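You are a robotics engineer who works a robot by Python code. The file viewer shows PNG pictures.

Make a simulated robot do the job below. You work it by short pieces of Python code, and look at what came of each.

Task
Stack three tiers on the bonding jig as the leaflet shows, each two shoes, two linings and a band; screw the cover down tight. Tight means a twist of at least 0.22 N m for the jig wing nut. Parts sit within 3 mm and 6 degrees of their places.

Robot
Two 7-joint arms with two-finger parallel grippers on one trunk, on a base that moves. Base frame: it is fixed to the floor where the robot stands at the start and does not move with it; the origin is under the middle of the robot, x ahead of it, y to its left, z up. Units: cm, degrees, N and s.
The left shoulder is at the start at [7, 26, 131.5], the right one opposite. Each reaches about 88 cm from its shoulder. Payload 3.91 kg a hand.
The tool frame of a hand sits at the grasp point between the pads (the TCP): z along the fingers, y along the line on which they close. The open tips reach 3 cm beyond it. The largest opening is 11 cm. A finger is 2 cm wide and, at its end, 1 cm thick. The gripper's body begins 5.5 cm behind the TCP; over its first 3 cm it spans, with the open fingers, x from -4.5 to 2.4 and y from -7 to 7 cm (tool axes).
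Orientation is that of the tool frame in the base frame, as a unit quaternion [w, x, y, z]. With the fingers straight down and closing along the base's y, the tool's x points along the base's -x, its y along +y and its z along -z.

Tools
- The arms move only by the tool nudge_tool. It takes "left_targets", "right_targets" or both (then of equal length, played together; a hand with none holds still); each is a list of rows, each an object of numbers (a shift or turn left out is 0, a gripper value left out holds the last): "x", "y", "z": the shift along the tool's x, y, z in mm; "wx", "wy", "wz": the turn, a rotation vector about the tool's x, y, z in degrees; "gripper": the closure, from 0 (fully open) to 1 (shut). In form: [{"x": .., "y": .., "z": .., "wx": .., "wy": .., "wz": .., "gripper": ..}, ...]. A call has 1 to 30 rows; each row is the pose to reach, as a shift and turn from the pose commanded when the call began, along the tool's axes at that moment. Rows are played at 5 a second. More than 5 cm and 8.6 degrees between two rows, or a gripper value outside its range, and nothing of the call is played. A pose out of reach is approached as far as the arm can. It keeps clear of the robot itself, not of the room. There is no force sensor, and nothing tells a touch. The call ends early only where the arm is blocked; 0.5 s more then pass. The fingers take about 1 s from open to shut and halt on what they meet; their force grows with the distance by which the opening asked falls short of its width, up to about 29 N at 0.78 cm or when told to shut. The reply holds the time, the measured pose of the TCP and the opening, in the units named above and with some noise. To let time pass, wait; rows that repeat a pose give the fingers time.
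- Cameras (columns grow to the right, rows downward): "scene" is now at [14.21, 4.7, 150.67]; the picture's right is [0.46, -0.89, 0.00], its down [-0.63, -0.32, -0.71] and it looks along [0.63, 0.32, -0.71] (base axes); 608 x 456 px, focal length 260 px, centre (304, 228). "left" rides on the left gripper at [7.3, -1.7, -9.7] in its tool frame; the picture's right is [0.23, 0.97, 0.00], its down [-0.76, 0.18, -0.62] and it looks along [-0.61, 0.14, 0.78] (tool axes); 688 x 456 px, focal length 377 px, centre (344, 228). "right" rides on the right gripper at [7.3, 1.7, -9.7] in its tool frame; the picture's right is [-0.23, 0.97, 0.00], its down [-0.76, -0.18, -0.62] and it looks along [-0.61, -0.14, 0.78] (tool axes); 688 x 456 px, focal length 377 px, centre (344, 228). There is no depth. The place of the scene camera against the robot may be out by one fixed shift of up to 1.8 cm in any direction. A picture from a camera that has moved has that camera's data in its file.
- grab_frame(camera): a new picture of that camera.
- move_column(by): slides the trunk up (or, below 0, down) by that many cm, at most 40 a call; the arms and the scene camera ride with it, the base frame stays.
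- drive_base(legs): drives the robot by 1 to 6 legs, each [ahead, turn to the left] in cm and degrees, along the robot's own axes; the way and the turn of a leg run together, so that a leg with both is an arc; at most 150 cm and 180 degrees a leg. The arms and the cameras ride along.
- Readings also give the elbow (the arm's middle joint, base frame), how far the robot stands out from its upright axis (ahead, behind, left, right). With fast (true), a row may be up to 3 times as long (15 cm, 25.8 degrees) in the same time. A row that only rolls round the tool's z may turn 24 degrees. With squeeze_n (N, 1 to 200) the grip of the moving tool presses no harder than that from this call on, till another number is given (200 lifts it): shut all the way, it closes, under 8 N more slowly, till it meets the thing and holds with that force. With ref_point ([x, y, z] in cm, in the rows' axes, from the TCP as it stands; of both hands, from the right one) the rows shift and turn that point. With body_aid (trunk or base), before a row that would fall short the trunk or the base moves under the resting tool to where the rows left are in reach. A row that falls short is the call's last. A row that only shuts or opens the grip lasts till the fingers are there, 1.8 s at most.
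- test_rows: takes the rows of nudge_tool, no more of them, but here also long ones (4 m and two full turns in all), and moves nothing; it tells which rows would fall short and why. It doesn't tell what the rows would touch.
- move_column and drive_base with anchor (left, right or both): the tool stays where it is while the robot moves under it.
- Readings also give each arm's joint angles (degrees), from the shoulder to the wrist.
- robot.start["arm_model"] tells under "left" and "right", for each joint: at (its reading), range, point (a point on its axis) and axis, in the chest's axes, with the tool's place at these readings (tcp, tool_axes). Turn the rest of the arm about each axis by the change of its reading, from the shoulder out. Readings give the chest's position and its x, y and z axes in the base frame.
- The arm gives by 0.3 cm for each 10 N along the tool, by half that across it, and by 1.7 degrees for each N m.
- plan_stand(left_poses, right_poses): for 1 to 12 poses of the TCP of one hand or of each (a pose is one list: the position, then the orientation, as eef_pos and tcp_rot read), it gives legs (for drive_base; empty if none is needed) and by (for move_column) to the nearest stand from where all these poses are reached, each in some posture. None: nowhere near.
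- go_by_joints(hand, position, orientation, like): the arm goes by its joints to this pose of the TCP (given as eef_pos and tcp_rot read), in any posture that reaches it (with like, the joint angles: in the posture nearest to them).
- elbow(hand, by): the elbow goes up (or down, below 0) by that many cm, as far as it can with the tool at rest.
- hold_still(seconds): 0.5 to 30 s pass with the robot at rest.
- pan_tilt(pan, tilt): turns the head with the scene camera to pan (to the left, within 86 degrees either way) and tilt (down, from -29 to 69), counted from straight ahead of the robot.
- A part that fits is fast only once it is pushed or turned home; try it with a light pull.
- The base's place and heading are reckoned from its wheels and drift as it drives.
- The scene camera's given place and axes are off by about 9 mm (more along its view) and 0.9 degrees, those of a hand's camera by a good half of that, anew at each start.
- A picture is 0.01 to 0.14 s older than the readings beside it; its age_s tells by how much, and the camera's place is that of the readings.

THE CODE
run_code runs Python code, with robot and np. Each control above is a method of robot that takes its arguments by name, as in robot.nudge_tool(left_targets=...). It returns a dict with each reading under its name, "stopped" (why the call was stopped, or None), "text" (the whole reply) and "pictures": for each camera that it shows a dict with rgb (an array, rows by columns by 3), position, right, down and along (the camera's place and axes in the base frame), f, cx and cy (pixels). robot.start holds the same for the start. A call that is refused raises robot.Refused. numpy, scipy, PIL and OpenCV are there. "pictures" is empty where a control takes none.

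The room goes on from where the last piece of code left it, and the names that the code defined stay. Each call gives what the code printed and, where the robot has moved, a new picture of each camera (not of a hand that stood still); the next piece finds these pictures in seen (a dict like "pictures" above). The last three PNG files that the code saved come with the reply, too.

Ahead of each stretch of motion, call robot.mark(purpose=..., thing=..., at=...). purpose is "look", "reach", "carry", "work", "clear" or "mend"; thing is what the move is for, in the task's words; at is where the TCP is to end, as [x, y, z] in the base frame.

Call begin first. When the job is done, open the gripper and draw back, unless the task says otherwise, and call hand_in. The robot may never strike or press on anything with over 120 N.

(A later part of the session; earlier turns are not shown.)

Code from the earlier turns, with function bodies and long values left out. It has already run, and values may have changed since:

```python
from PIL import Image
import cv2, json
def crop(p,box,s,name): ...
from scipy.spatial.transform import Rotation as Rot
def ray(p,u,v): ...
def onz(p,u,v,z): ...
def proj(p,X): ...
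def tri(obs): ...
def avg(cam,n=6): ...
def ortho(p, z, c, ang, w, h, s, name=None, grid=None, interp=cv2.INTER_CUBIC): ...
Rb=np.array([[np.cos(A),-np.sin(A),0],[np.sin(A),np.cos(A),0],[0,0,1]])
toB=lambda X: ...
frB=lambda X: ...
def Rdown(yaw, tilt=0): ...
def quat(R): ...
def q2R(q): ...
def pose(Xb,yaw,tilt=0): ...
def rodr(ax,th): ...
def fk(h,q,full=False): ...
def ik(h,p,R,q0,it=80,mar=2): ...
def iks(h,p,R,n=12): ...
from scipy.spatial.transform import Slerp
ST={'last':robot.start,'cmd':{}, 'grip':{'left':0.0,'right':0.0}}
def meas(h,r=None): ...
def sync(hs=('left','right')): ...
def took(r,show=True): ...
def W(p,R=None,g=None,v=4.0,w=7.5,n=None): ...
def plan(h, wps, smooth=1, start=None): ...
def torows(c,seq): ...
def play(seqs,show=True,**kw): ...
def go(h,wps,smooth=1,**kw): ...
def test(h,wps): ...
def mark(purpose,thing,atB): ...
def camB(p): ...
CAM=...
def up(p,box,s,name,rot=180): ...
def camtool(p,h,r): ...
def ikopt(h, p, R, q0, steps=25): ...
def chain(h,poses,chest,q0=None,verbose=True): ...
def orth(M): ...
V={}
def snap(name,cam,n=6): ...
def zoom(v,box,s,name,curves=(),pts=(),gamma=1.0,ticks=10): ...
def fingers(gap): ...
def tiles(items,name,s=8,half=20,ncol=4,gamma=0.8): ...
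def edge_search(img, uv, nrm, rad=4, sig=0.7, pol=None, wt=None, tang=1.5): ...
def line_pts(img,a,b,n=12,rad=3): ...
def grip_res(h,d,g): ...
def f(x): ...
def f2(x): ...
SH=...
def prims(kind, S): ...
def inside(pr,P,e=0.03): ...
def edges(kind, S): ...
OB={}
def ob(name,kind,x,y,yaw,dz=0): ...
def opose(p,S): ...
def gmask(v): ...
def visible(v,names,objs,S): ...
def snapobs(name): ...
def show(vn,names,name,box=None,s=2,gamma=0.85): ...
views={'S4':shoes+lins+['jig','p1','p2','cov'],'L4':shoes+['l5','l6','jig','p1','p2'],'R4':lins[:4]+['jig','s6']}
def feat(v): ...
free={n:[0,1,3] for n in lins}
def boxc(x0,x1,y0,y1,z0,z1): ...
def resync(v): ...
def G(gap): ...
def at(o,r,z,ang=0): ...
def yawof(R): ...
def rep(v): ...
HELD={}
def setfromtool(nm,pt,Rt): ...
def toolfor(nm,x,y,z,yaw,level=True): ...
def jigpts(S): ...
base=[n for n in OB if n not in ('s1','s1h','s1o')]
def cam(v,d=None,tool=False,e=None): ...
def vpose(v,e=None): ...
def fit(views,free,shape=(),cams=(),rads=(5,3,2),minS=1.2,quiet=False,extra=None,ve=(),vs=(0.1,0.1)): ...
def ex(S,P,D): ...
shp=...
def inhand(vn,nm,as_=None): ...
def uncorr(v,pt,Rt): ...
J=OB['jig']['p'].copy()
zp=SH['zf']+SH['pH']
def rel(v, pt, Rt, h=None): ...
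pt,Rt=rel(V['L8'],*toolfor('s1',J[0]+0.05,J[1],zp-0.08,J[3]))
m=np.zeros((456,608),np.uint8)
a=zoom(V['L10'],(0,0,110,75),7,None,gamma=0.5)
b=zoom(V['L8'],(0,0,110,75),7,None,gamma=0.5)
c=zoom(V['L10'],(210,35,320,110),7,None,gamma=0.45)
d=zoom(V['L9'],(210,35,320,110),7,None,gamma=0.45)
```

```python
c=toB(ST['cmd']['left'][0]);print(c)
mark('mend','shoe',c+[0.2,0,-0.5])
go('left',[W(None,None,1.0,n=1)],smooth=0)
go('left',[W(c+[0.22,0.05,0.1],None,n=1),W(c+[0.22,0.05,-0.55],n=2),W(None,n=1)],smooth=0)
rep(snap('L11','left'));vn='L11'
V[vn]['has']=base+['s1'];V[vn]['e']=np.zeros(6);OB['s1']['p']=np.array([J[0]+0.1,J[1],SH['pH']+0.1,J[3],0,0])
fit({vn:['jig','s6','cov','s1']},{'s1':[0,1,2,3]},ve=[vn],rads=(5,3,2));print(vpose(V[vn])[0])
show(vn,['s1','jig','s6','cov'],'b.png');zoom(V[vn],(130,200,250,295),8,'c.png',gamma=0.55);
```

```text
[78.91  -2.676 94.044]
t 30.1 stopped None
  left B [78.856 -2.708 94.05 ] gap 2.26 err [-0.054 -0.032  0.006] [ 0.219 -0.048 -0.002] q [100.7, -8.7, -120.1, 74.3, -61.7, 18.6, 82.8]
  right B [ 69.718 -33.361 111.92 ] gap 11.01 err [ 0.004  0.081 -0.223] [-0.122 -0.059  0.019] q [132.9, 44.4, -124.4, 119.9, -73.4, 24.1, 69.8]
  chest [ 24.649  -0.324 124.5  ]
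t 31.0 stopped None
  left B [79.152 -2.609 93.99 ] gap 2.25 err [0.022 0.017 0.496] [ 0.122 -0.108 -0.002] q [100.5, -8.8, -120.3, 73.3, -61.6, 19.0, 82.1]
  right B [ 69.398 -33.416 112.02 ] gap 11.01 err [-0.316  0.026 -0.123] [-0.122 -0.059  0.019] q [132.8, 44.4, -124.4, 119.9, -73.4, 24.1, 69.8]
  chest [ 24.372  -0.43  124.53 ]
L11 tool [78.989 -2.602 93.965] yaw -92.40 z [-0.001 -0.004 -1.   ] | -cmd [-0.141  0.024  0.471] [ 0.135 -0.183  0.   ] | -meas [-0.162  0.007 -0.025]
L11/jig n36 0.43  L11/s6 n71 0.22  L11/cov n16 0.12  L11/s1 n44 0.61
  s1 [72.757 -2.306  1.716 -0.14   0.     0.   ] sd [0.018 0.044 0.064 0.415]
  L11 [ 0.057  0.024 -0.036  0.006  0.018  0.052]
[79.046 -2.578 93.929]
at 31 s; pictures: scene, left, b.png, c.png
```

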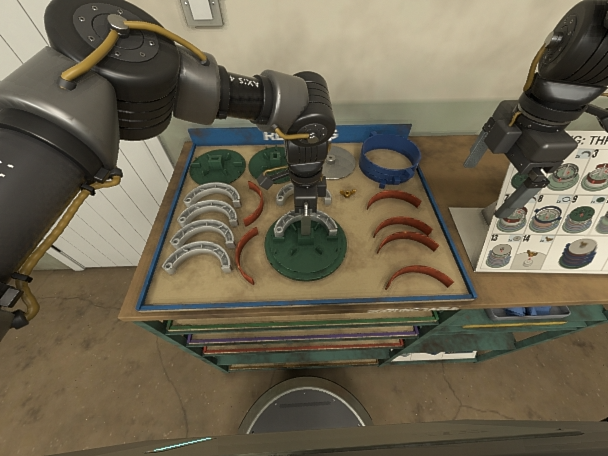

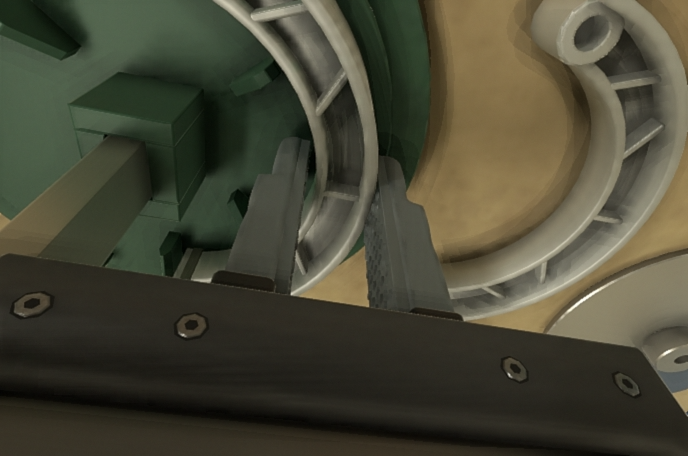

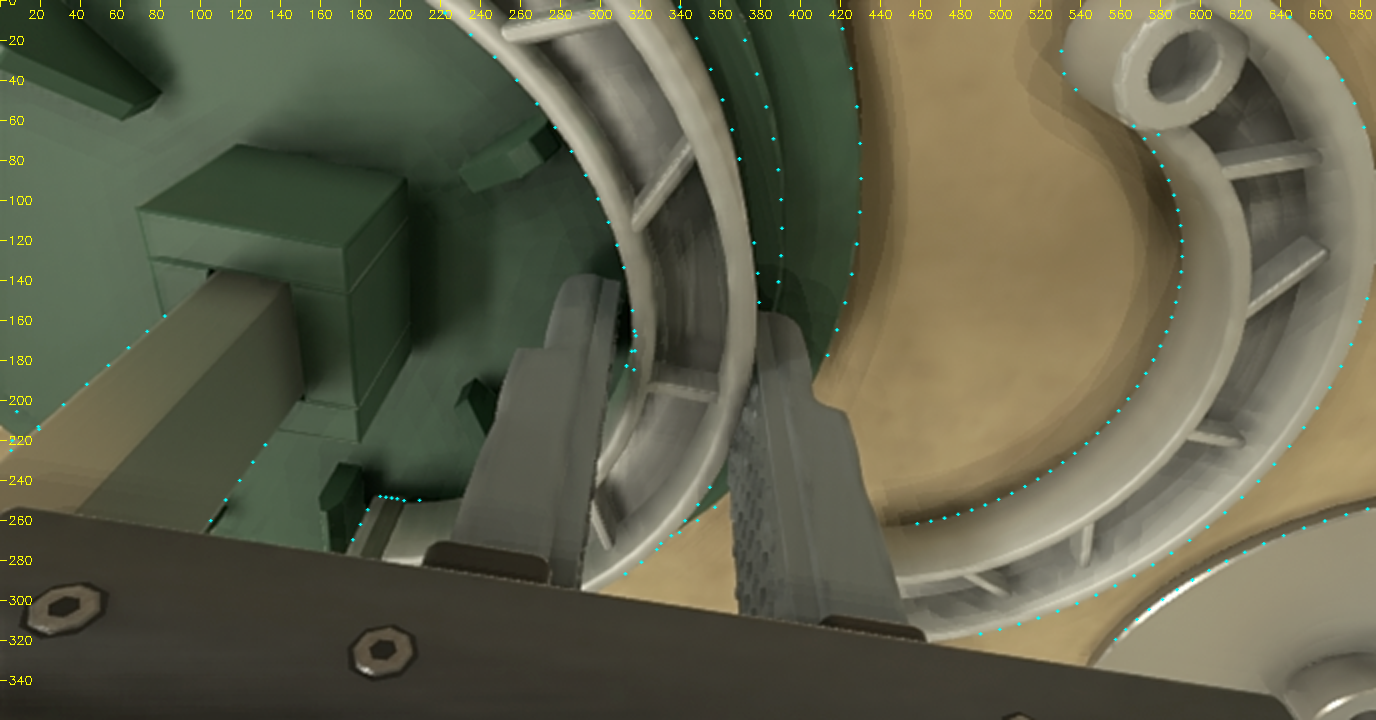

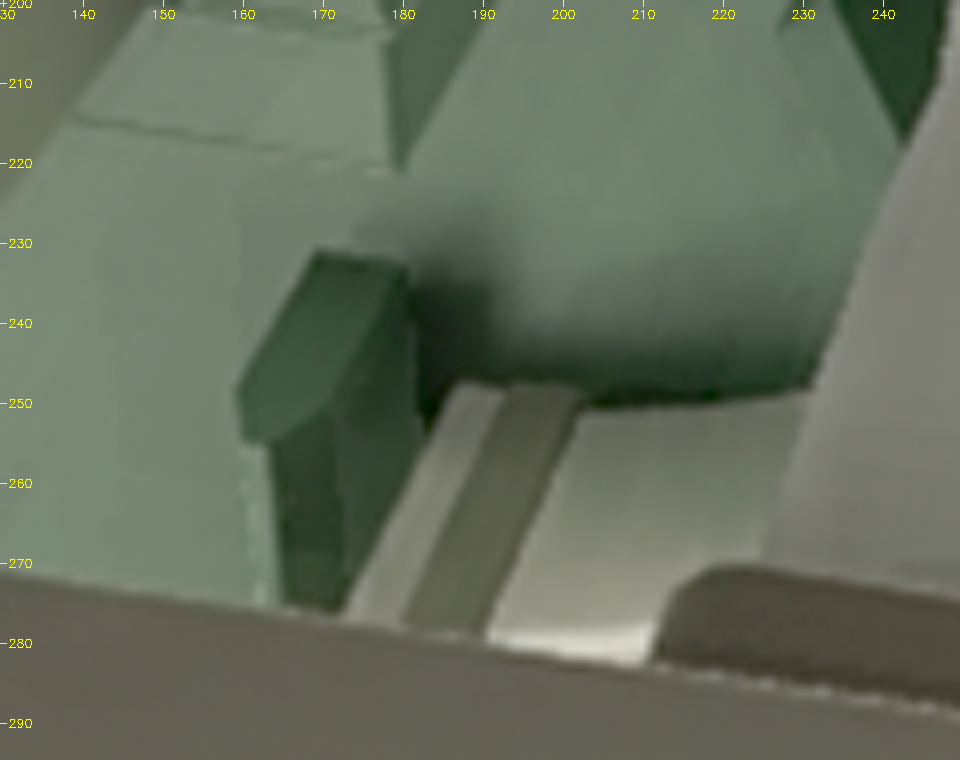

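```python
go('left',[W(c+[0.03,0.0,-0.1],None,n=1),W(None,n=1)],smooth=0)
rep(snap('L12','left'))
go('left',[W(None,None,G(3.4),n=1)],smooth=0)
go('left',[W(c+[0.03,0.0,-0.75],None,n=2),W(None,n=1)],smooth=0)
rep(snap('L13','left'))
for vn in ('L12','L13'):
    V[vn]['has']=base+['s1'];V[vn]['e']=np.zeros(6);OB['s1']['p']=np.array([J[0],J[1],1.65,J[3],0,0])
    fit({vn:['jig','s6','cov','s1']},{'s1':[0,1,2]},ve=[vn],rads=(5,3,2));print(vpose(V[vn])[0])
show(vn,['s1','jig','s6','cov'],'b.png');
```

```text
t 31.5 stopped None
  left B [79.103 -2.621 93.99 ] gap 2.25 err [0.163 0.055 0.046] [ 0.085 -0.266 -0.001] q [100.7, -8.6, -120.1, 74.0, -61.7, 18.6, 82.4]
  right B [ 69.672 -33.319 111.76 ] gap 11.01 err [-0.043  0.124 -0.383] [-0.088  0.099  0.019] q [132.8, 44.4, -124.4, 119.9, -73.4, 24.1, 69.8]
  chest [ 24.609  -0.317 124.51 ]
L12 tool [78.946 -2.617 93.959] yaw -92.38 z [-0.001 -0.004 -1.   ] | -cmd [0.007 0.059 0.015] [ 0.112 -0.209  0.014] | -meas [-0.156  0.004 -0.031]
t 32.3 stopped None
  left B [78.945 -2.583 94.04 ] gap 3.36 err [0.005 0.093 0.096] [ 0.122 -0.108 -0.002] q [100.6, -8.7, -120.1, 74.0, -61.8, 18.6, 82.5]
  right B [ 69.653 -33.31  111.8  ] gap 11.01 err [-0.061  0.132 -0.343] [-0.122 -0.059  0.019] q [132.9, 44.4, -124.4, 119.9, -73.4, 24.1, 69.8]
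  chest [ 24.586  -0.318 124.53 ]
t 33.0 stopped None
  left B [78.971 -2.671 93.59 ] gap 3.34 err [0.031 0.005 0.296] [ 0.243 -0.303 -0.002] q [100.1, -8.9, -120.3, 73.6, -61.6, 18.2, 82.4]
  right B [ 69.55  -33.494 111.96 ] gap 11.01 err [-0.165 -0.052 -0.183] [-0.122 -0.059  0.019] q [132.8, 44.4, -124.4, 119.9, -73.4, 24.1, 69.8]
  chest [ 24.536  -0.284 124.46 ]
L13 tool [79.031 -2.648 93.548] yaw -92.34 z [ 0.001 -0.003 -1.   ] | -cmd [0.091 0.028 0.254] [ 0.142 -0.327  0.051] | -meas [ 0.06   0.023 -0.042]
L12/jig n34 0.28  L12/s6 n70 0.23  L12/cov n16 0.13  L12/s1 n43 0.67
  s1 [72.772 -2.424  1.542 -1.3    0.     0.   ] sd [0.016 0.032 0.051]
  L12 [ 0.067  0.029 -0.041  0.017 -0.018  0.032]
[79.013 -2.588 93.917]
L13/jig n36 0.41  L13/s6 n63 0.21  L13/cov n15 0.19  L13/s1 n44 0.39
  s1 [72.635 -2.481  1.588 -1.3    0.     0.   ] sd [0.016 0.033 0.06 ]
  L13 [-0.088 -0.003 -0.058  0.013  0.021  0.055]
[78.943 -2.652 93.49 ]
at 33 s; pictures: scene, left, b.png
```

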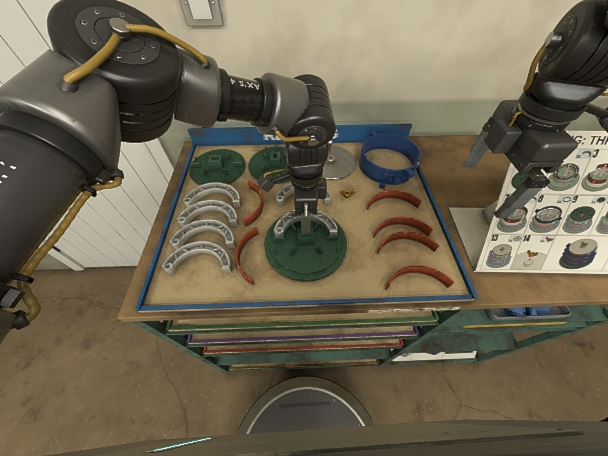

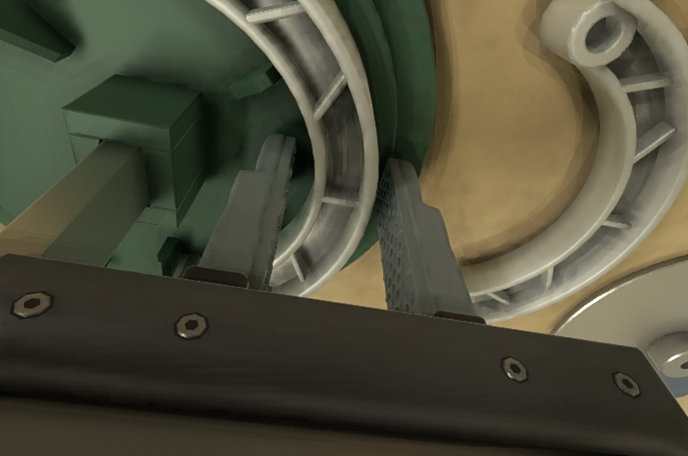

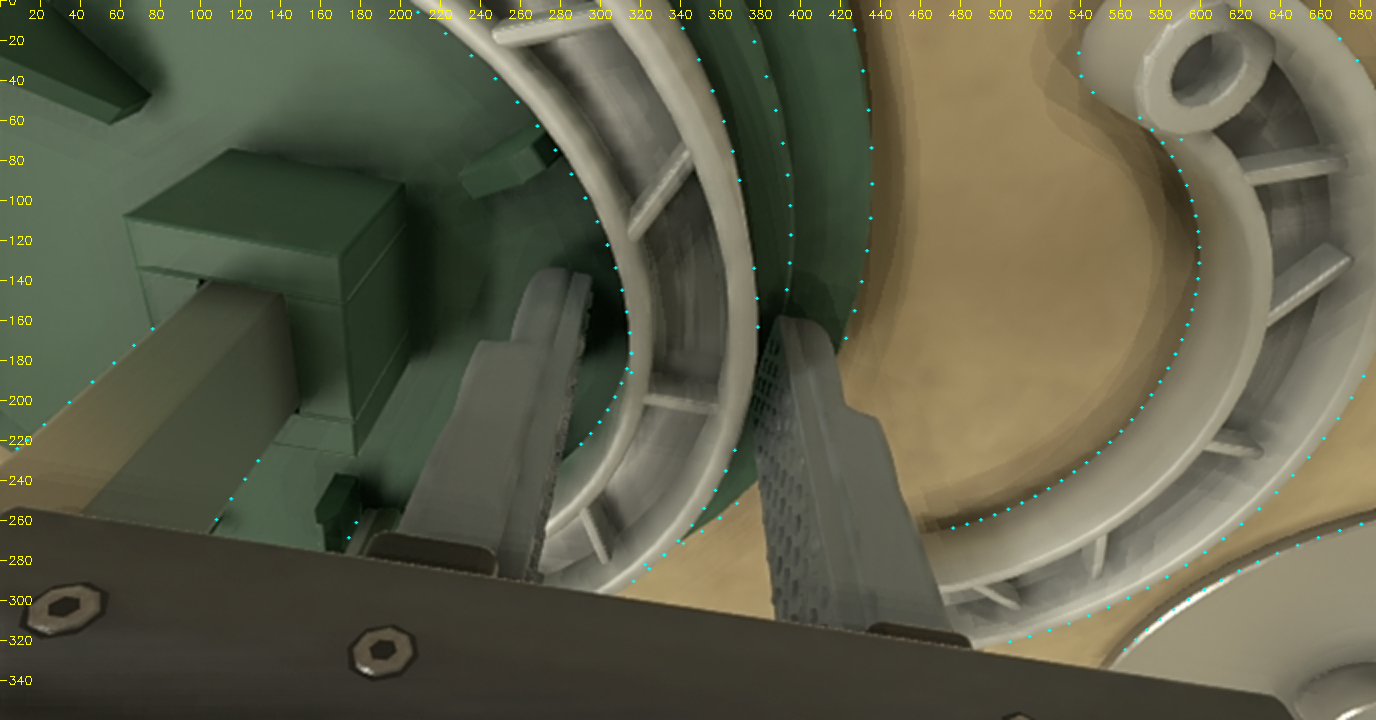

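```python
_prims0=prims
def prims(kind,S):
    if kind=='shoe':
        a,b=S['sZ'],S['sH']-S['sZ2']
        return [('a',0,0,S['sRo']-0.3,S['sRo'],-S['sA'],S['sA']-2,0,S['sH'],4),('a',S['eX'],S['eY'],0,S['eR'],-180,180,S['eZ'],S['sH']-S['eZ'],1),('b',S['pX0'],S['pX1'],-S['pY1'],-S['pY0'],S['pZ'],S['sH']-S['pZ'],1),('a',0,0,S['sRi'],S['sRo']-0.2,-S['sA']+2,S['sA']-8,a,b,5)]
    return _prims0(kind,S)
import inspect
def edges(kind,S):
    O=[];Z=np.array([0,0,1.])
    def add(P,T,n1,n2,c,i):
        n=len(P);O.append(np.c_[P,np.broadcast_to(T,(n,3)),np.broadcast_to(n1,(n,3)),np.broadcast_to(n2,(n,3)),np.full(n,c),np.full(n,i)])
    def seg(a,b,n1,n2,c,i,n=4):
        a,b=np.array(a,float),np.array(b,float);add(a+np.linspace(0.2,0.8,n)[:,None]*(b-a),(b-a)/np.linalg.norm(b-a),n1,n2,c,i)
    for i,pr in enumerate(prims(kind,S)):
        if not pr[-1]: continue
        if pr[0]=='a':
            _,cx,cy,r0,r1,a0,a1,z0,z1,use=pr;full=a1-a0>359
            n=(100 if i<2 and kind!='shoe' and not(kind=='cover' and i==1) else 14) if full else 44
            a=np.radians(np.linspace(a0,a1,n+2)[1:-1]);U=np.c_[np.cos(a),np.sin(a),0*a];T=np.c_[-np.sin(a),np.cos(a),0*a]
            for r,sg in ((r1,1),(r0,-1)):
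                if r<=0 or (use==4 and sg<0) or (use==5 and sg>0): continue
                add(U*r+[cx,cy,z1],T,sg*U,Z,2 if use==2 else 0,i)
                if use in (1,4,5): add(U*r+[cx,cy,z0],T,sg*U,-Z,1,i)
            if not full and kind=='lin':
                for aa,sg in ((a0,-1),(a1,1)):
                    u=np.array([np.cos(np.radians(aa)),np.sin(np.radians(aa)),0]);t=sg*np.array([-u[1],u[0],0])
                    seg(u*r1+Z*z0,u*r1+Z*z1,u,t,0,i,6);seg(u*r0+Z*z0,u*r0+Z*z1,-u,t,0,i,6)
                    seg(u*r0+Z*z1,u*r1+Z*z1,Z,t,0,i,2);seg(u*r0+Z*z0,u*r1+Z*z0,-Z,t,1,i,2)
        else:
            _,x0,x1,y0,y1,z0,z1,use=pr;C=[(x0,y0),(x1,y0),(x1,y1),(x0,y1)];N=[(0,-1,0),(1,0,0),(0,1,0),(-1,0,0)]
            for k in range(4):
                a,b=C[k],C[(k+1)%4]
                if use==1: seg(a+(z1,),b+(z1,),N[k],Z,0,i);seg(a+(z0,),b+(z0,),N[k],-Z,1,i)
                seg(b+(z0,),b+(z1,),N[k],N[(k+1)%4],0,i,10 if use==3 else 4)
    return np.vstack(O)
SH.update(sZ=0.3,sZ2=0.2,eZ=0.2,pZ=0.3,sH=2.65,zf=89.05,pH=1.38,jH=0.95,dT=0.4,sRo=7.42)
OB['s1']['p']=np.array([72.63,-2.45,SH['pH'],-1.3,0,0]);OB['s1b']=dict(kind='shoe',p=np.array([72.76,-2.4,SH['pH'],-1.3,0,0]))
views['L8']=['jig','s6','cov'];views['L13']=['jig','s6','cov','s1'];views['L12']=['jig','s6','cov','s1b'];V['L12']['has']=base+['s1b']
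free['s1']=[0,1,2];free['s1b']=[0,1,2,3]
shp+=['sZ','sZ2','eZ','pZ']
def ex2(S,P,D): return np.r_[ex(S,P,D),(P['s1'][2]-P['s1b'][2])/0.02,(vpose(V['L13'],D['L13'])[0][2]-3-S['zf']-S['pH'])/0.05,(S['pH']-S['jH']-0.42)/0.05]
fit(views,free,shp,['scene'],rads=(4,2.5,2),extra=ex2,ve=['L4','R4','L5','L6','L7','L8','L12','L13'],vs=(0.1,0.12))
show('L6',['s1h','s2','s3','s4'],'a.png');show('L13',['s1','jig','s6','cov'],'b.png');
```

```text
S4/s1o n118 0.36  S4/s2 n114 0.20  S4/s3 n114 0.22  S4/s4 n111 0.20  S4/s5 n110 0.15  S4/s6 n114 0.31  S4/l1 n102 0.08  S4/l2 n104 0.13  S4/l3 n104 0.11  S4/l4 n104 0.07  S4/l5 n103 0.16  S4/l6 n101 0.08  S4/jig n185 0.12  S4/p1 n84 0.12  S4/p2 n98 0.09  S4/cov n95 0.36  L4/s1o n89 0.19  L4/s2 n113 0.16  L4/s3 n119 0.14  L4/s4 n119 0.12  L4/s5 n87 0.12  L4/s6 n33 0.50  L4/l5 n95 0.10  L4/l6 n82 0.11  L4/jig n85 0.17  L4/p1 n61 0.15  L4/p2 n38 0.14  R4/l1 n102 0.10  R4/l2 n103 0.07  R4/l3 n103 0.08  R4/l4 n94 0.08  R4/jig n86 0.12  R4/s6 n51 0.21  L5/s1o n54 0.11  L5/s2 n83 0.14  L5/s3 n84 0.13  L5/s4 n59 0.18  L5/l5 n27 0.19  L6/s1h n48 0.13  L6/s2 n66 0.13  L6/s3 n63 0.14  L6/s4 n11 0.54  L7/jig n65 0.32  L7/s6 n87 0.10  L7/cov n28 0.27  L8/jig n56 0.13  L8/s6 n88 0.07  L8/cov n22 0.11  L13/jig n36 0.15  L13/s6 n71 0.16  L13/cov n15 0.48  L13/s1 n46 0.15  L12/jig n37 0.16  L12/s6 n80 0.09  L12/cov n17 0.20  L12/s1b n44 0.14
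  l1 [ 56.184 -25.447   0.     -1.25    0.      0.   ] sd [0.058 0.066 0.161]
  l2 [ 65.18  -25.641   0.     -1.165   0.      0.   ] sd [0.053 0.063 0.163]
  l3 [ 69.678 -25.737   0.     -1.225   0.      0.   ] sd [0.052 0.063 0.186]
  l4 [ 78.652 -25.941   0.     -1.248   0.      0.   ] sd [0.056 0.063 0.212]
  l5 [69.462  5.681  0.    88.526  0.     0.   ] sd [0.04  0.045 0.332]
  l6 [ 85.525  15.986   0.    -91.257   0.      0.   ] sd [0.051 0.049 0.414]
  s2 [65.67 21.75  0.   -1.4   0.    0.  ] sd [0.042 0.042]
  s3 [72.054 21.596  0.    -1.4    0.     0.   ] sd [0.042 0.041]
  s4 [78.435 21.441  0.    -1.4    0.     0.   ] sd [0.046 0.042]
  s5 [84.828 21.285  0.    -1.4    0.     0.   ] sd [0.052 0.045]
  s6 [84.089 -2.623  0.    -1.4    0.     0.   ] sd [0.044 0.043]
  jig [72.559 -2.347  0.    -1.36   0.     0.   ] sd [0.038 0.042 0.176]
  p1 [101.486  22.409   0.     -1.      0.      0.   ] sd [0.077 0.052]
  p2 [101.704   4.916   0.     89.      0.      0.   ] sd [0.073 0.056]
  cov [101.98  -11.907   0.      0.      0.      0.   ] sd [0.073 0.06 ]
  s1o [59.286 21.914  0.    -1.4    0.     0.   ] sd [0.046 0.044]
  s1h [59.59  21.89   0.    -1.262  0.     0.   ] sd [0.047 0.046 0.302]
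  s1 [72.692 -2.428  1.61  -1.3    0.     0.   ] sd [0.04  0.047 0.034]
  s1b [72.783 -2.413  1.612 -1.421  0.     0.   ] sd [0.04  0.048 0.034 0.346]
  {'zf': (88.92, 0.05), 'sRo': (7.37, 0.01), 'sRi': (5.43, 0.01), 'sH': (2.74, 0.02), 'eX': (1.28, 0.01), 'eY': (6.15, 0.01), 'eR': (0.92, 0.01), 'pX0': (0.38, 0.02), 'pY0': (5.45, 0.03), 'pY1': (7.15, 0.03), 'lRi': (7.45, 0.02), 'lRo': (7.83, 0.02), 'lH': (2.67, 0.02), 'lA': (61.96, 0.16), 'jR': (9.73, 0.02), 'jH': (1.06, 0.03), 'dR': (8.28, 0.02), 'cR': (7.68, 0.04), 'pR': (8.35, 0.02), 'pH': (1.48, 0.02), 'hX': (1.38, 0.01), 'hY': (1.76, 0.01), 'hH': (2.94, 0.03), 'oX': (0.5, 0.01), 'oY': (0.99, 0.01), 'oH': (10.59, 0.03), 'kR': (5.05, 0.03), 'kH': (1.53, 0.06), 'kS': (1.17, 0.06), 'sZ': (0.52, 0.02), 'sZ2': (0.52, 0.03), 'eZ': (0.34, 0.02), 'pZ': (0.28, 0.03)}
  scene [-0.706  0.104  0.564  0.055  0.543  0.79 ]
  L4 [-0.008 -0.078 -0.012  0.074  0.026 -0.083]
  R4 [-0.101 -0.001 -0.187 -0.09   0.06   0.122]
  L5 [ 0.017 -0.037 -0.061  0.034 -0.031 -0.116]
  L6 [ 0.042 -0.044  0.009  0.018 -0.033 -0.002]
  L7 [ 0.133  0.099  0.064 -0.049 -0.098  0.064]
  L8 [-0.05   0.044  0.142 -0.015 -0.03   0.092]
  L12 [0.057 0.019 0.05  0.041 0.064 0.004]
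  L13 [-0.091 -0.01   0.001  0.022 -0.012  0.024]
at 33 s; pictures: a.png, b.png
```

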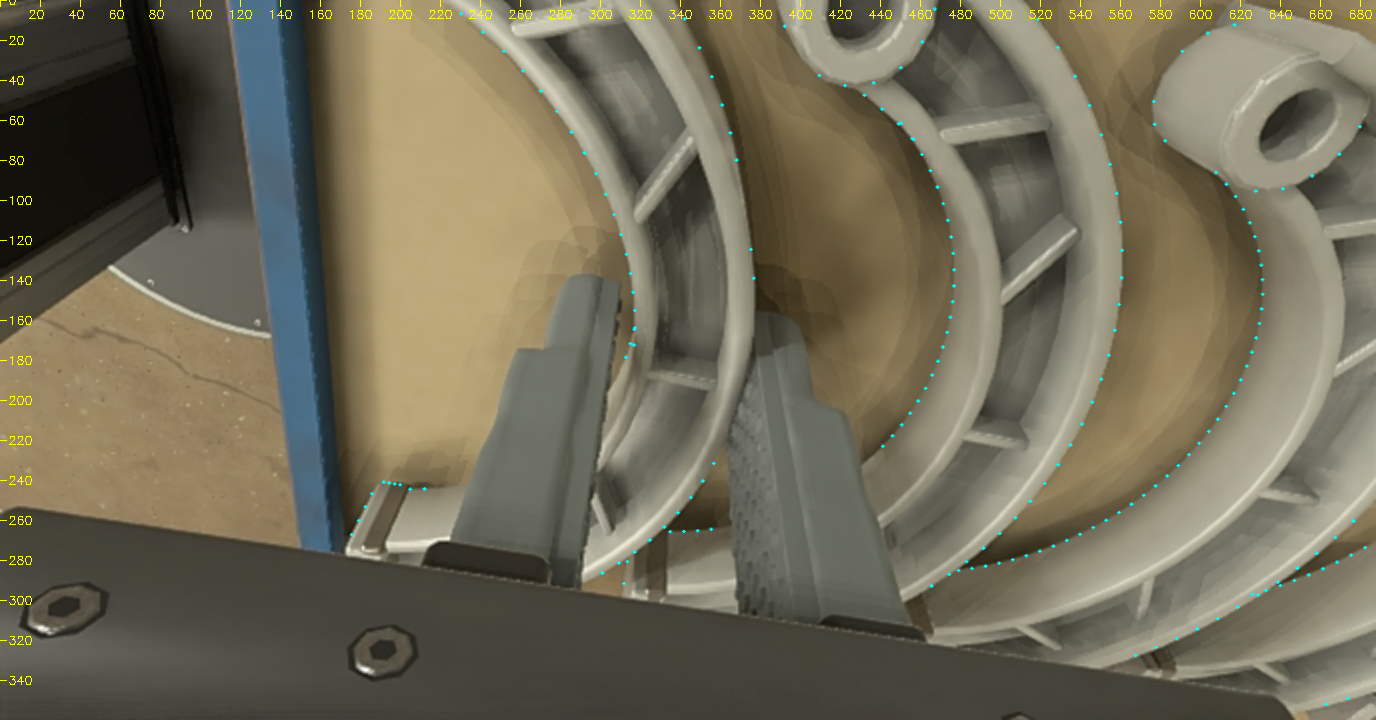

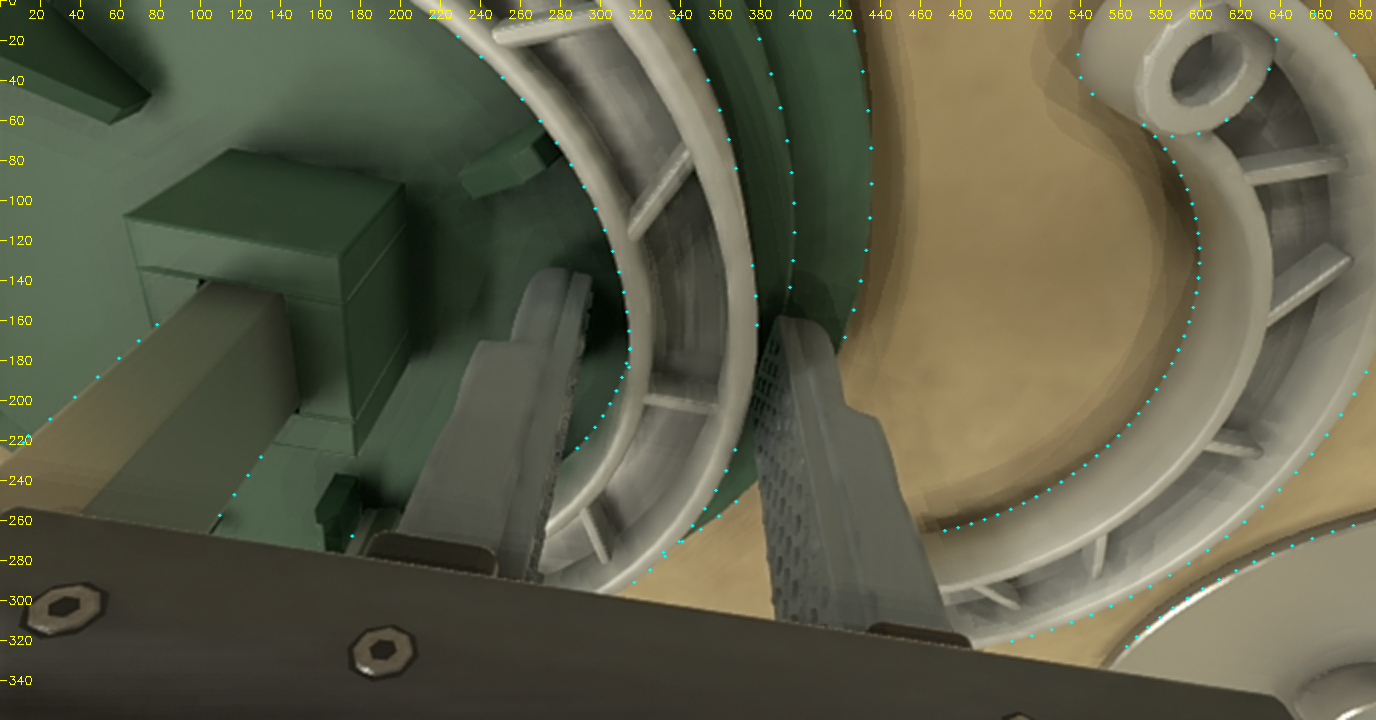

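```python
for n in ('s1b','s1h','s1o'): OLD=globals().setdefault('OLD',{});OLD[n]=OB.pop(n)
J=OB['jig']['p'].copy();SH['tH']=13.9
OB['s1']['p'][2]=1.55;SH['pH']=1.52
def local(vn,statics,parts={},rads=(5,3,2),vs=(0.12,0.12),quiet=False):
    V[vn].setdefault('e',np.zeros(6))
    fit({vn:list(statics)+[p for p in parts if p not in statics]},parts,ve=[vn],rads=rads,vs=vs,quiet=quiet)
    v=V[vn];pt,Rt=vpose(v);print('  true tool',pt,'yaw %.2f'%yawof(Rt),'true-cmd',pt-v['cmd'][0],np.degrees(Rot.from_matrix(Rt@v['cmd'][1].T).as_rotvec()))
c=toB(ST['cmd']['left'][0])
g=at('s2',6.25,SH['zf']+3.8)
mark('clear','shoe',c+[0,0,5])
sq=plan('left',[W(c+[0,0,4.8],None,v=2),W([78,8,99],None,G(4.4),v=4),W(g+[0,0,4.5],Rdown(-91.4),v=3.5),W(g,v=1.5),W(None,n=0.5)],smooth=2)
play({'left':sq[:3]},show=False) if False else None
mark('reach','shoe',g)
play({'left':sq+[(sq[-1][0],sq[-1][1],1.0)]})
rep(snap('L14','left'))
local('L14',['s3','s4'],{'s2':[0,1,3]});inhand('L14','s2')
show('L14',['s2','s3','s4'],'a.png');
```

```text
t 37.2 stopped None
  left B [71.819 21.661 92.84 ] gap 2.28 err [-0.099  0.064  0.124] [-0.097 -0.061 -0.012] q [104.5, 28.1, -124.9, 113.6, -59.5, 1.1, 80.8]
  right B [ 69.589 -33.479 111.94 ] gap 11.01 err [-0.125 -0.037 -0.203] [-0.122 -0.059  0.019] q [133.0, 44.4, -124.3, 119.9, -73.5, 24.3, 69.7]
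  chest [ 24.634  -0.383 124.36 ]
L14 tool [71.842 21.758 92.622] yaw -91.37 z [ 0.001 -0.001 -1.   ] | -cmd [-0.076  0.16  -0.093] [-0.08  -0.077  0.035] | -meas [ 0.022  0.097 -0.218]
L14/s3 n69 0.10  L14/s4 n63 0.14  L14/s2 n47 0.12
  s2 [65.711 21.671  0.    -0.637  0.     0.   ] sd [0.012 0.018 0.268]
  L14 [ 0.078 -0.166  0.168  0.004 -0.027 -0.032]
  true tool [71.92  21.591 92.79 ] yaw -91.40 true-cmd [ 0.002 -0.006  0.075] [-0.076 -0.104  0.003]
in hand s2 [-0.066 -6.217  3.863]
at 37 s; pictures: scene, left, a.png
```

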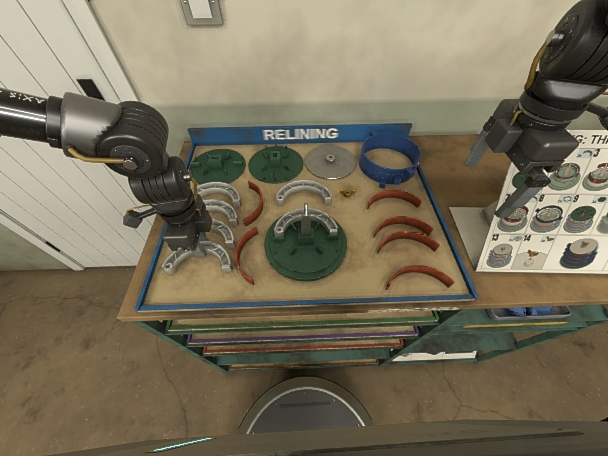

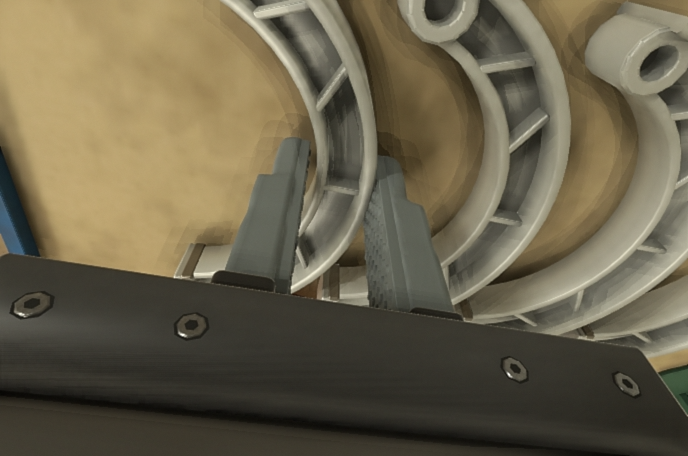

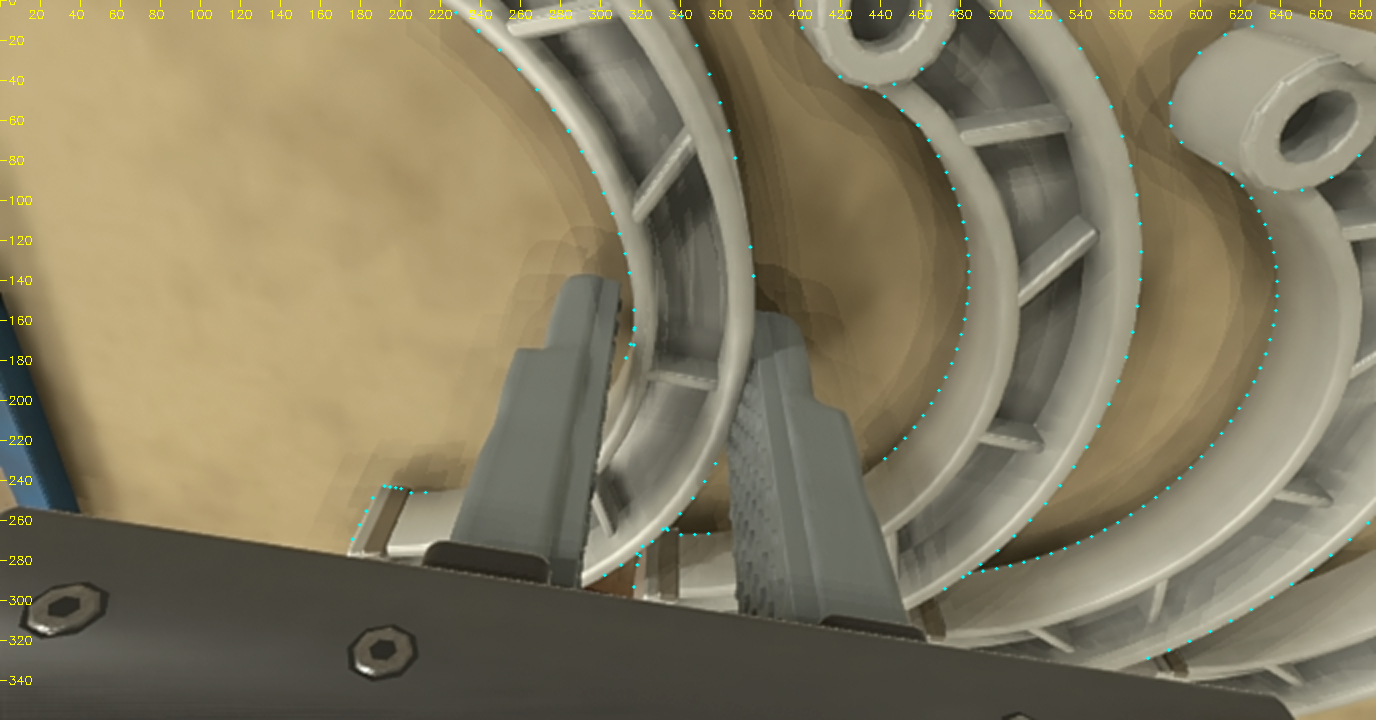

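```python
def snap(name,cam,n=6,trust=0.7):
    p=camB(avg(cam,n));v=dict(rgb=p['rgb'],cam=cam,f=p['f'],cx=p['cx'],cy=p['cy'],name=name)
    Rc=orth(np.array([p['right'],p['down'],p['along']]).T)
    if cam=='scene': v['p0'],v['R0']=p['position'],Rc
    else:
        v['Rt']=Rc@CAM[cam]['R'].T;v['raw']=p['position']-v['Rt']@CAM[cam]['t'];v['gap']=ST['last'][cam+'_finger_gap']
        v['cmd']=(toB(ST['cmd'][cam][0]),Rb.T@ST['cmd'][cam][1]);m=meas(cam);v['meas']=(toB(m[0]),Rb.T@m[1])
        v['pt']=trust*v['cmd'][0]+(1-trust)*(v['raw']+v['meas'][0])/2
    V[name]=v;return v
def rep(v): print(v['name'],'raw-cmd',v['raw']-v['cmd'][0],np.degrees(Rot.from_matrix(v['Rt']@v['cmd'][1].T).as_rotvec()),'meas-cmd',v['meas'][0]-v['cmd'][0],'gap',v['gap'])
def pdist(pr,P):
    if pr[0]=='b':
        lo=np.array([pr[1],pr[3],pr[5]]);hi=np.array([pr[2],pr[4],pr[6]]);q=np.maximum(lo-P,P-hi)
    else:
        x=P[...,0]-pr[1];y=P[...,1]-pr[2];r=np.hypot(x,y);dr=np.maximum((pr[3] if pr[3]>0 else -99)-r,r-pr[4]);dz=np.maximum(pr[7]-P[...,2],P[...,2]-pr[8]);da=np.full_like(r,-99)
        if pr[6]-pr[5]<359:
            a=np.degrees(np.arctan2(y,x));da=np.radians(np.maximum(pr[5]-a,a-pr[6]))*pr[4]*0.8
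        q=np.stack([dr,dz,da],-1)
    return np.linalg.norm(np.maximum(q,0),axis=-1)+np.minimum(q.max(-1),0)
def boxpts(x0,x1,y0,y1,z0,z1,d=0.6):
    g=np.stack(np.meshgrid(*[np.linspace(a,b,max(2,int((b-a)/d)+2)) for a,b in ((x0,x1),(y0,y1),(z0,z1))],indexing='ij'),-1)
    m=np.ones(g.shape[:3],bool);m[1:-1,1:-1,1:-1]=False;return g[m]
def handpts(h,gap):
    s=-1 if h=='left' else 1;g=gap/2
    F=np.vstack([boxpts(-1,1,g,g+1.0,0.3,3,0.4),boxpts(-1,1,g,g+1.6,-5.5,0.3)]);F=np.vstack([F,F*[1,-1,1]])
    return dict(fing=F,body=np.vstack([boxpts(-2.4,2.4,-5.3,5.3,-10,-5.45),boxpts(-4.5,-2.4,-1.5,1.5,-10,-6)]),cam=boxpts(5,10.2,s*1.7-2.3,s*1.7+2.3,-13,-7.8,1))
EXTRA={'leaflet':('b',60,78,-86,-38.5,88,118),'back':('b',110.6,120,-40,34,88,96),'floor':('b',56,113,-90,38,80,88.92)}
def check(h,seq,held=None,skip=(),sub=3,gap=None):
    S=[(toB(ST['cmd'][h][0]),Rb.T@ST['cmd'][h][1],ST['grip'][h])]+[(toB(p),Rb.T@R,g) for p,R,g in seq];best={}
    E=edges(OB[held]['kind'],SH)[:,:3]@HELD[held][1].T+HELD[held][0] if held else None
    for k in range(len(S)-1):
        sl=Slerp([0,1],Rot.from_matrix([S[k][1],S[k+1][1]]))
        for s in np.linspace(0,1,sub+1)[1:]:
            p=S[k][0]*(1-s)+S[k+1][0]*s;R=sl(s).as_matrix();gp=gap if gap is not None else (ST['last'][h+'_finger_gap'] if held else 11*(1-S[k][2]*(1-s)-S[k+1][2]*s))
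            parts=handpts(h,gp)
            if held: parts['held']=E
            for pn,Q in parts.items():
                Q=Q@R.T+p
                for n,o in OB.items():
                    if n==held or n in skip or np.hypot(*(o['p'][:2]-p[:2]))>25: continue
                    t,Ro=opose(o['p'],SH);Ql=(Q-t)@Ro
                    for j,pr in enumerate(prims(o['kind'],SH)):
                        d=pdist(pr,Ql).min();key=(pn,n+('post' if n=='jig' and j>=2 else ''))
                        if d<best.get(key,(9,))[0]: best[key]=(round(float(d),2),k+1)
                for n,pr in EXTRA.items():
                    d=pdist(pr,Q).min()
                    if d<best.get((pn,n),(9,))[0]: best[(pn,n)]=(round(float(d),2),k+1)
    print('rows',len(seq),'; '.join('%s-%s %.2f@%d'%(*k,*v) for k,v in sorted(best.items(),key=lambda kv:kv[1][0]) if v[0]<1.5))
def trows(h,seq):
    idx=np.unique(np.linspace(0,len(seq)-1,min(30,len(seq))).round().astype(int))
    c=ST['cmd'][h];rows=torows(c,[seq[i] for i in idx])
    print(robot.test_rows(**{h+'_targets':rows})['text'])
zp=SH['zf']+1.55
pt,Rt=toolfor('s2',J[0]-0.15,J[1],zp+1.7,J[3]+180);print(pt,yawof(Rt))
g=toB(ST['cmd']['left'][0])
sq=plan('left',[W(g+[-0.3,0,4],None,v=2),W([66,16,97.6],Rdown(-180),w=8.3),W([63.5,6,97.8],Rdown(-262),w=8.3),W([64,0,97.6],Rt,v=3),W(pt,Rt,v=1.5),W(None,n=1)],smooth=2)
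check('left',sq,'s2');trows('left',sq)
```

```text
[66.201 -2.189 96.04 ] 87.88069210113201
rows 30 held-floor 0.10@1; body-jigpost 0.66@29; fing-floor 0.98@1; held-s1 1.02@29; held-jigpost 1.21@24; held-l5 1.24@1; held-s3 1.27@1
left hand would fall short: row 26, 27, 28, 29, 30 (row 26: joint 5, 7 at its end (1 is at the shoulder); short by 0.7 cm and 118.0 degrees; another posture of the arm reaches the last pose; with body_aid the robot looks for a place from which the rows are in reach)
at 37 s; pictures: scene
```

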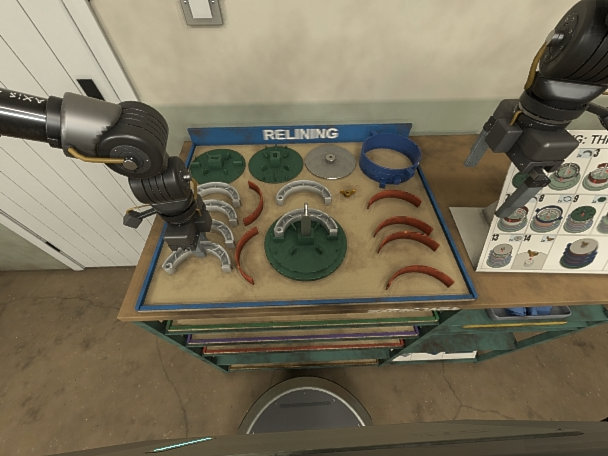

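```python
def torows(c,seq):
    p0,R0=c;rows=[];wp=np.zeros(3)
    for p,R,g in seq:
        d=R0.T@(p-p0)*10;w=np.degrees(Rot.from_matrix(R0.T@R).as_rotvec());n=np.linalg.norm(w)
        if n>90:
            w2=w*(1-360/n)
            if np.linalg.norm(w2-wp)<np.linalg.norm(w-wp): w=w2
        wp=w
        rows.append(dict(x=float(d[0]),y=float(d[1]),z=float(d[2]),wx=float(w[0]),wy=float(w[1]),wz=float(w[2]),gripper=float(np.clip(g,0,1))))
    return rows
def trows(h,seq):
    idx=np.unique(np.linspace(0,len(seq)-1,min(30,len(seq))).round().astype(int))
    t=robot.test_rows(**{h+'_targets':torows(ST['cmd'][h],[seq[i] for i in idx])})['text'];print(t);return 'every row' in t
assert trows('left',sq)
mark('carry','shoe',pt-[0,0,1.7])
play({'left':sq})
rep(snap('L15','left'));setfromtool('s2',*vpose(V['L15']))
local('L15',['jig','s1']);setfromtool('s2',*vpose(V['L15']));print(OB['s2']['p'])
show('L15',['s2','s1','jig','l5'],'a.png');
```

```text
every row is in reach
t 43.6 stopped None
  left B [66.147 -2.019 96.01 ] gap 2.28 err [-0.054  0.17  -0.03 ] [ 0.299 -0.273  0.135] q [109.3, -7.4, -118.7, 106.8, -55.5, 9.9, -69.4]
  right B [ 69.599 -33.505 111.93 ] gap 11.01 err [-0.115 -0.063 -0.213] [-0.122 -0.059  0.019] q [133.0, 44.4, -124.3, 119.9, -73.5, 24.3, 69.7]
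  chest [ 24.644  -0.409 124.37 ]
L15 raw-cmd [-0.045  0.111 -0.037] [ 0.367 -0.258  0.165] meas-cmd [-0.054  0.17  -0.03 ] gap 2.28
L15/jig n40 0.21  L15/s1 n33 0.08
  L15 [-0.053 -0.042 -0.084  0.014  0.068  0.02 ]
  true tool [66.133 -2.189 95.946] yaw 88.07 true-cmd [-0.068 -0.    -0.095] [ 0.382 -0.189  0.185]
[ 72.355  -2.301   3.175 178.826   0.382  -0.189]
at 44 s; pictures: scene, left, a.png
```

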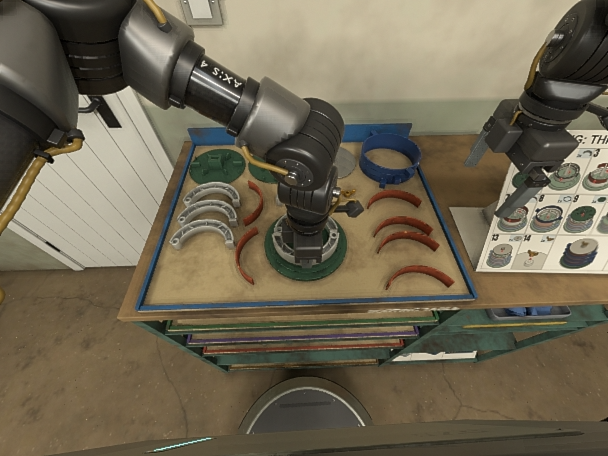

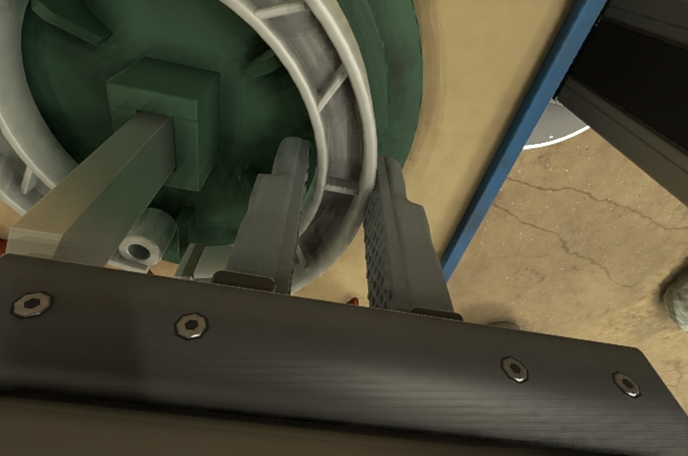

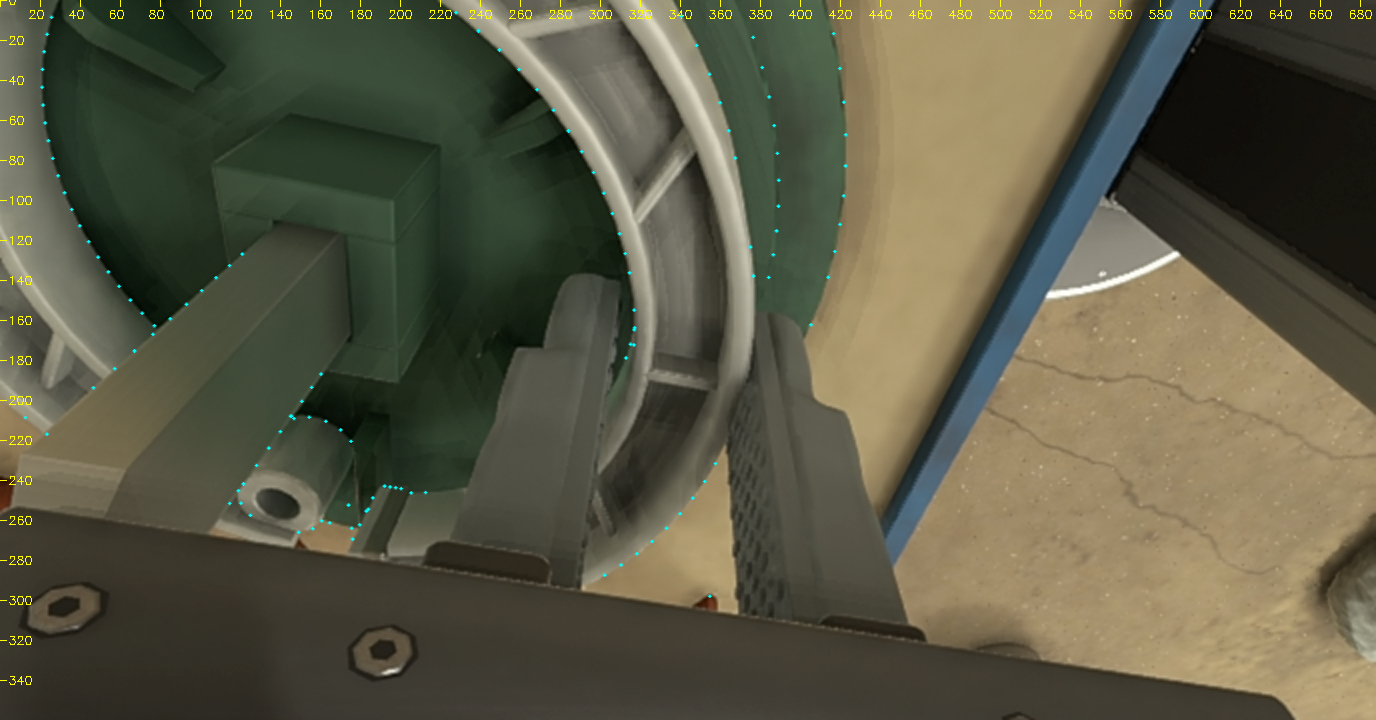

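```python
pt,Rt=rel(V['L15'],*toolfor('s2',J[0]-0.03,J[1],zp-0.1,J[3]+180));print(pt,yawof(Rt))
go('left',[W(pt+[-0.05,0,0.7],Rt,v=0.7),W(pt,Rt,v=0.5),W(None,n=1)],smooth=1)
rep(snap('L16','left',trust=0.3))
mark('clear','shoe',pt+[0,0,5])
go('left',[W(None,None,G(3.6),n=1)],smooth=0)
rep(snap('L17','left'))
for vn in ('L16','L17'):
    OB['s2']['p']=np.array([J[0],J[1],1.58,J[3]+180,0,0]);local(vn,['jig','s1'],{'s2':[0,1,2] + ([3] if vn=='L16' else [])})
show('L17',['s2','s1','jig','l5'],'a.png');
```

```text
[66.39  -2.189 94.335] 87.69403421803749
t 44.7 stopped None
  left B [66.177 -2.076 94.39 ] gap 2.28 err [-0.213  0.113  0.055] [ 0.34  -0.135 -0.252] q [107.7, -8.0, -120.8, 105.7, -53.7, 8.6, -70.7]
  right B [ 69.568 -33.502 111.95 ] gap 11.01 err [-0.146 -0.06  -0.193] [-0.122 -0.059  0.019] q [132.9, 44.4, -124.4, 119.9, -73.5, 24.2, 69.8]
  chest [ 24.529  -0.325 124.34 ]
L16 raw-cmd [-0.166  0.109  0.113] [ 0.371 -0.322 -0.349] meas-cmd [-0.213  0.113  0.055] gap 2.28
t 45.5 stopped None
  left B [66.257 -2.166 94.33 ] gap 3.68 err [-0.132  0.022 -0.005] [ 0.34  -0.135 -0.252] q [107.6, -8.1, -120.9, 105.6, -53.6, 8.5, -70.7]
  right B [ 69.59  -33.501 111.93 ] gap 11.01 err [-0.124 -0.059 -0.213] [-0.122 -0.059  0.019] q [132.9, 44.4, -124.4, 119.9, -73.5, 24.2, 69.8]
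  chest [ 24.56   -0.328 124.33 ]
L17 raw-cmd [-0.017 -0.001 -0.085] [ 0.303 -0.302 -0.252] meas-cmd [-0.132  0.022 -0.005] gap 3.68
L16/jig n40 0.19  L16/s1 n17 0.05  L16/s2 n47 0.15
  s2 [ 72.525  -2.454   1.599 178.321   0.      0.   ] sd [0.013 0.027 0.043 0.329]
  L16 [ 0.054 -0.123 -0.025  0.019  0.073 -0.008]
  true tool [66.311 -2.234 94.369] yaw 87.34 true-cmd [-0.078 -0.045  0.034] [ 0.39  -0.249 -0.357]
L17/jig n44 0.21  L17/s1 n16 0.10  L17/s2 n53 0.10
  s2 [ 72.532  -2.458   1.606 178.64    0.      0.   ] sd [0.011 0.024 0.043]
  L17 [-0.024 -0.081 -0.085  0.059  0.139 -0.006]
  true tool [66.343 -2.267 94.237] yaw 87.44 true-cmd [-0.047 -0.078 -0.098] [ 0.362 -0.163 -0.259]
at 46 s; pictures: scene, left, a.png
```

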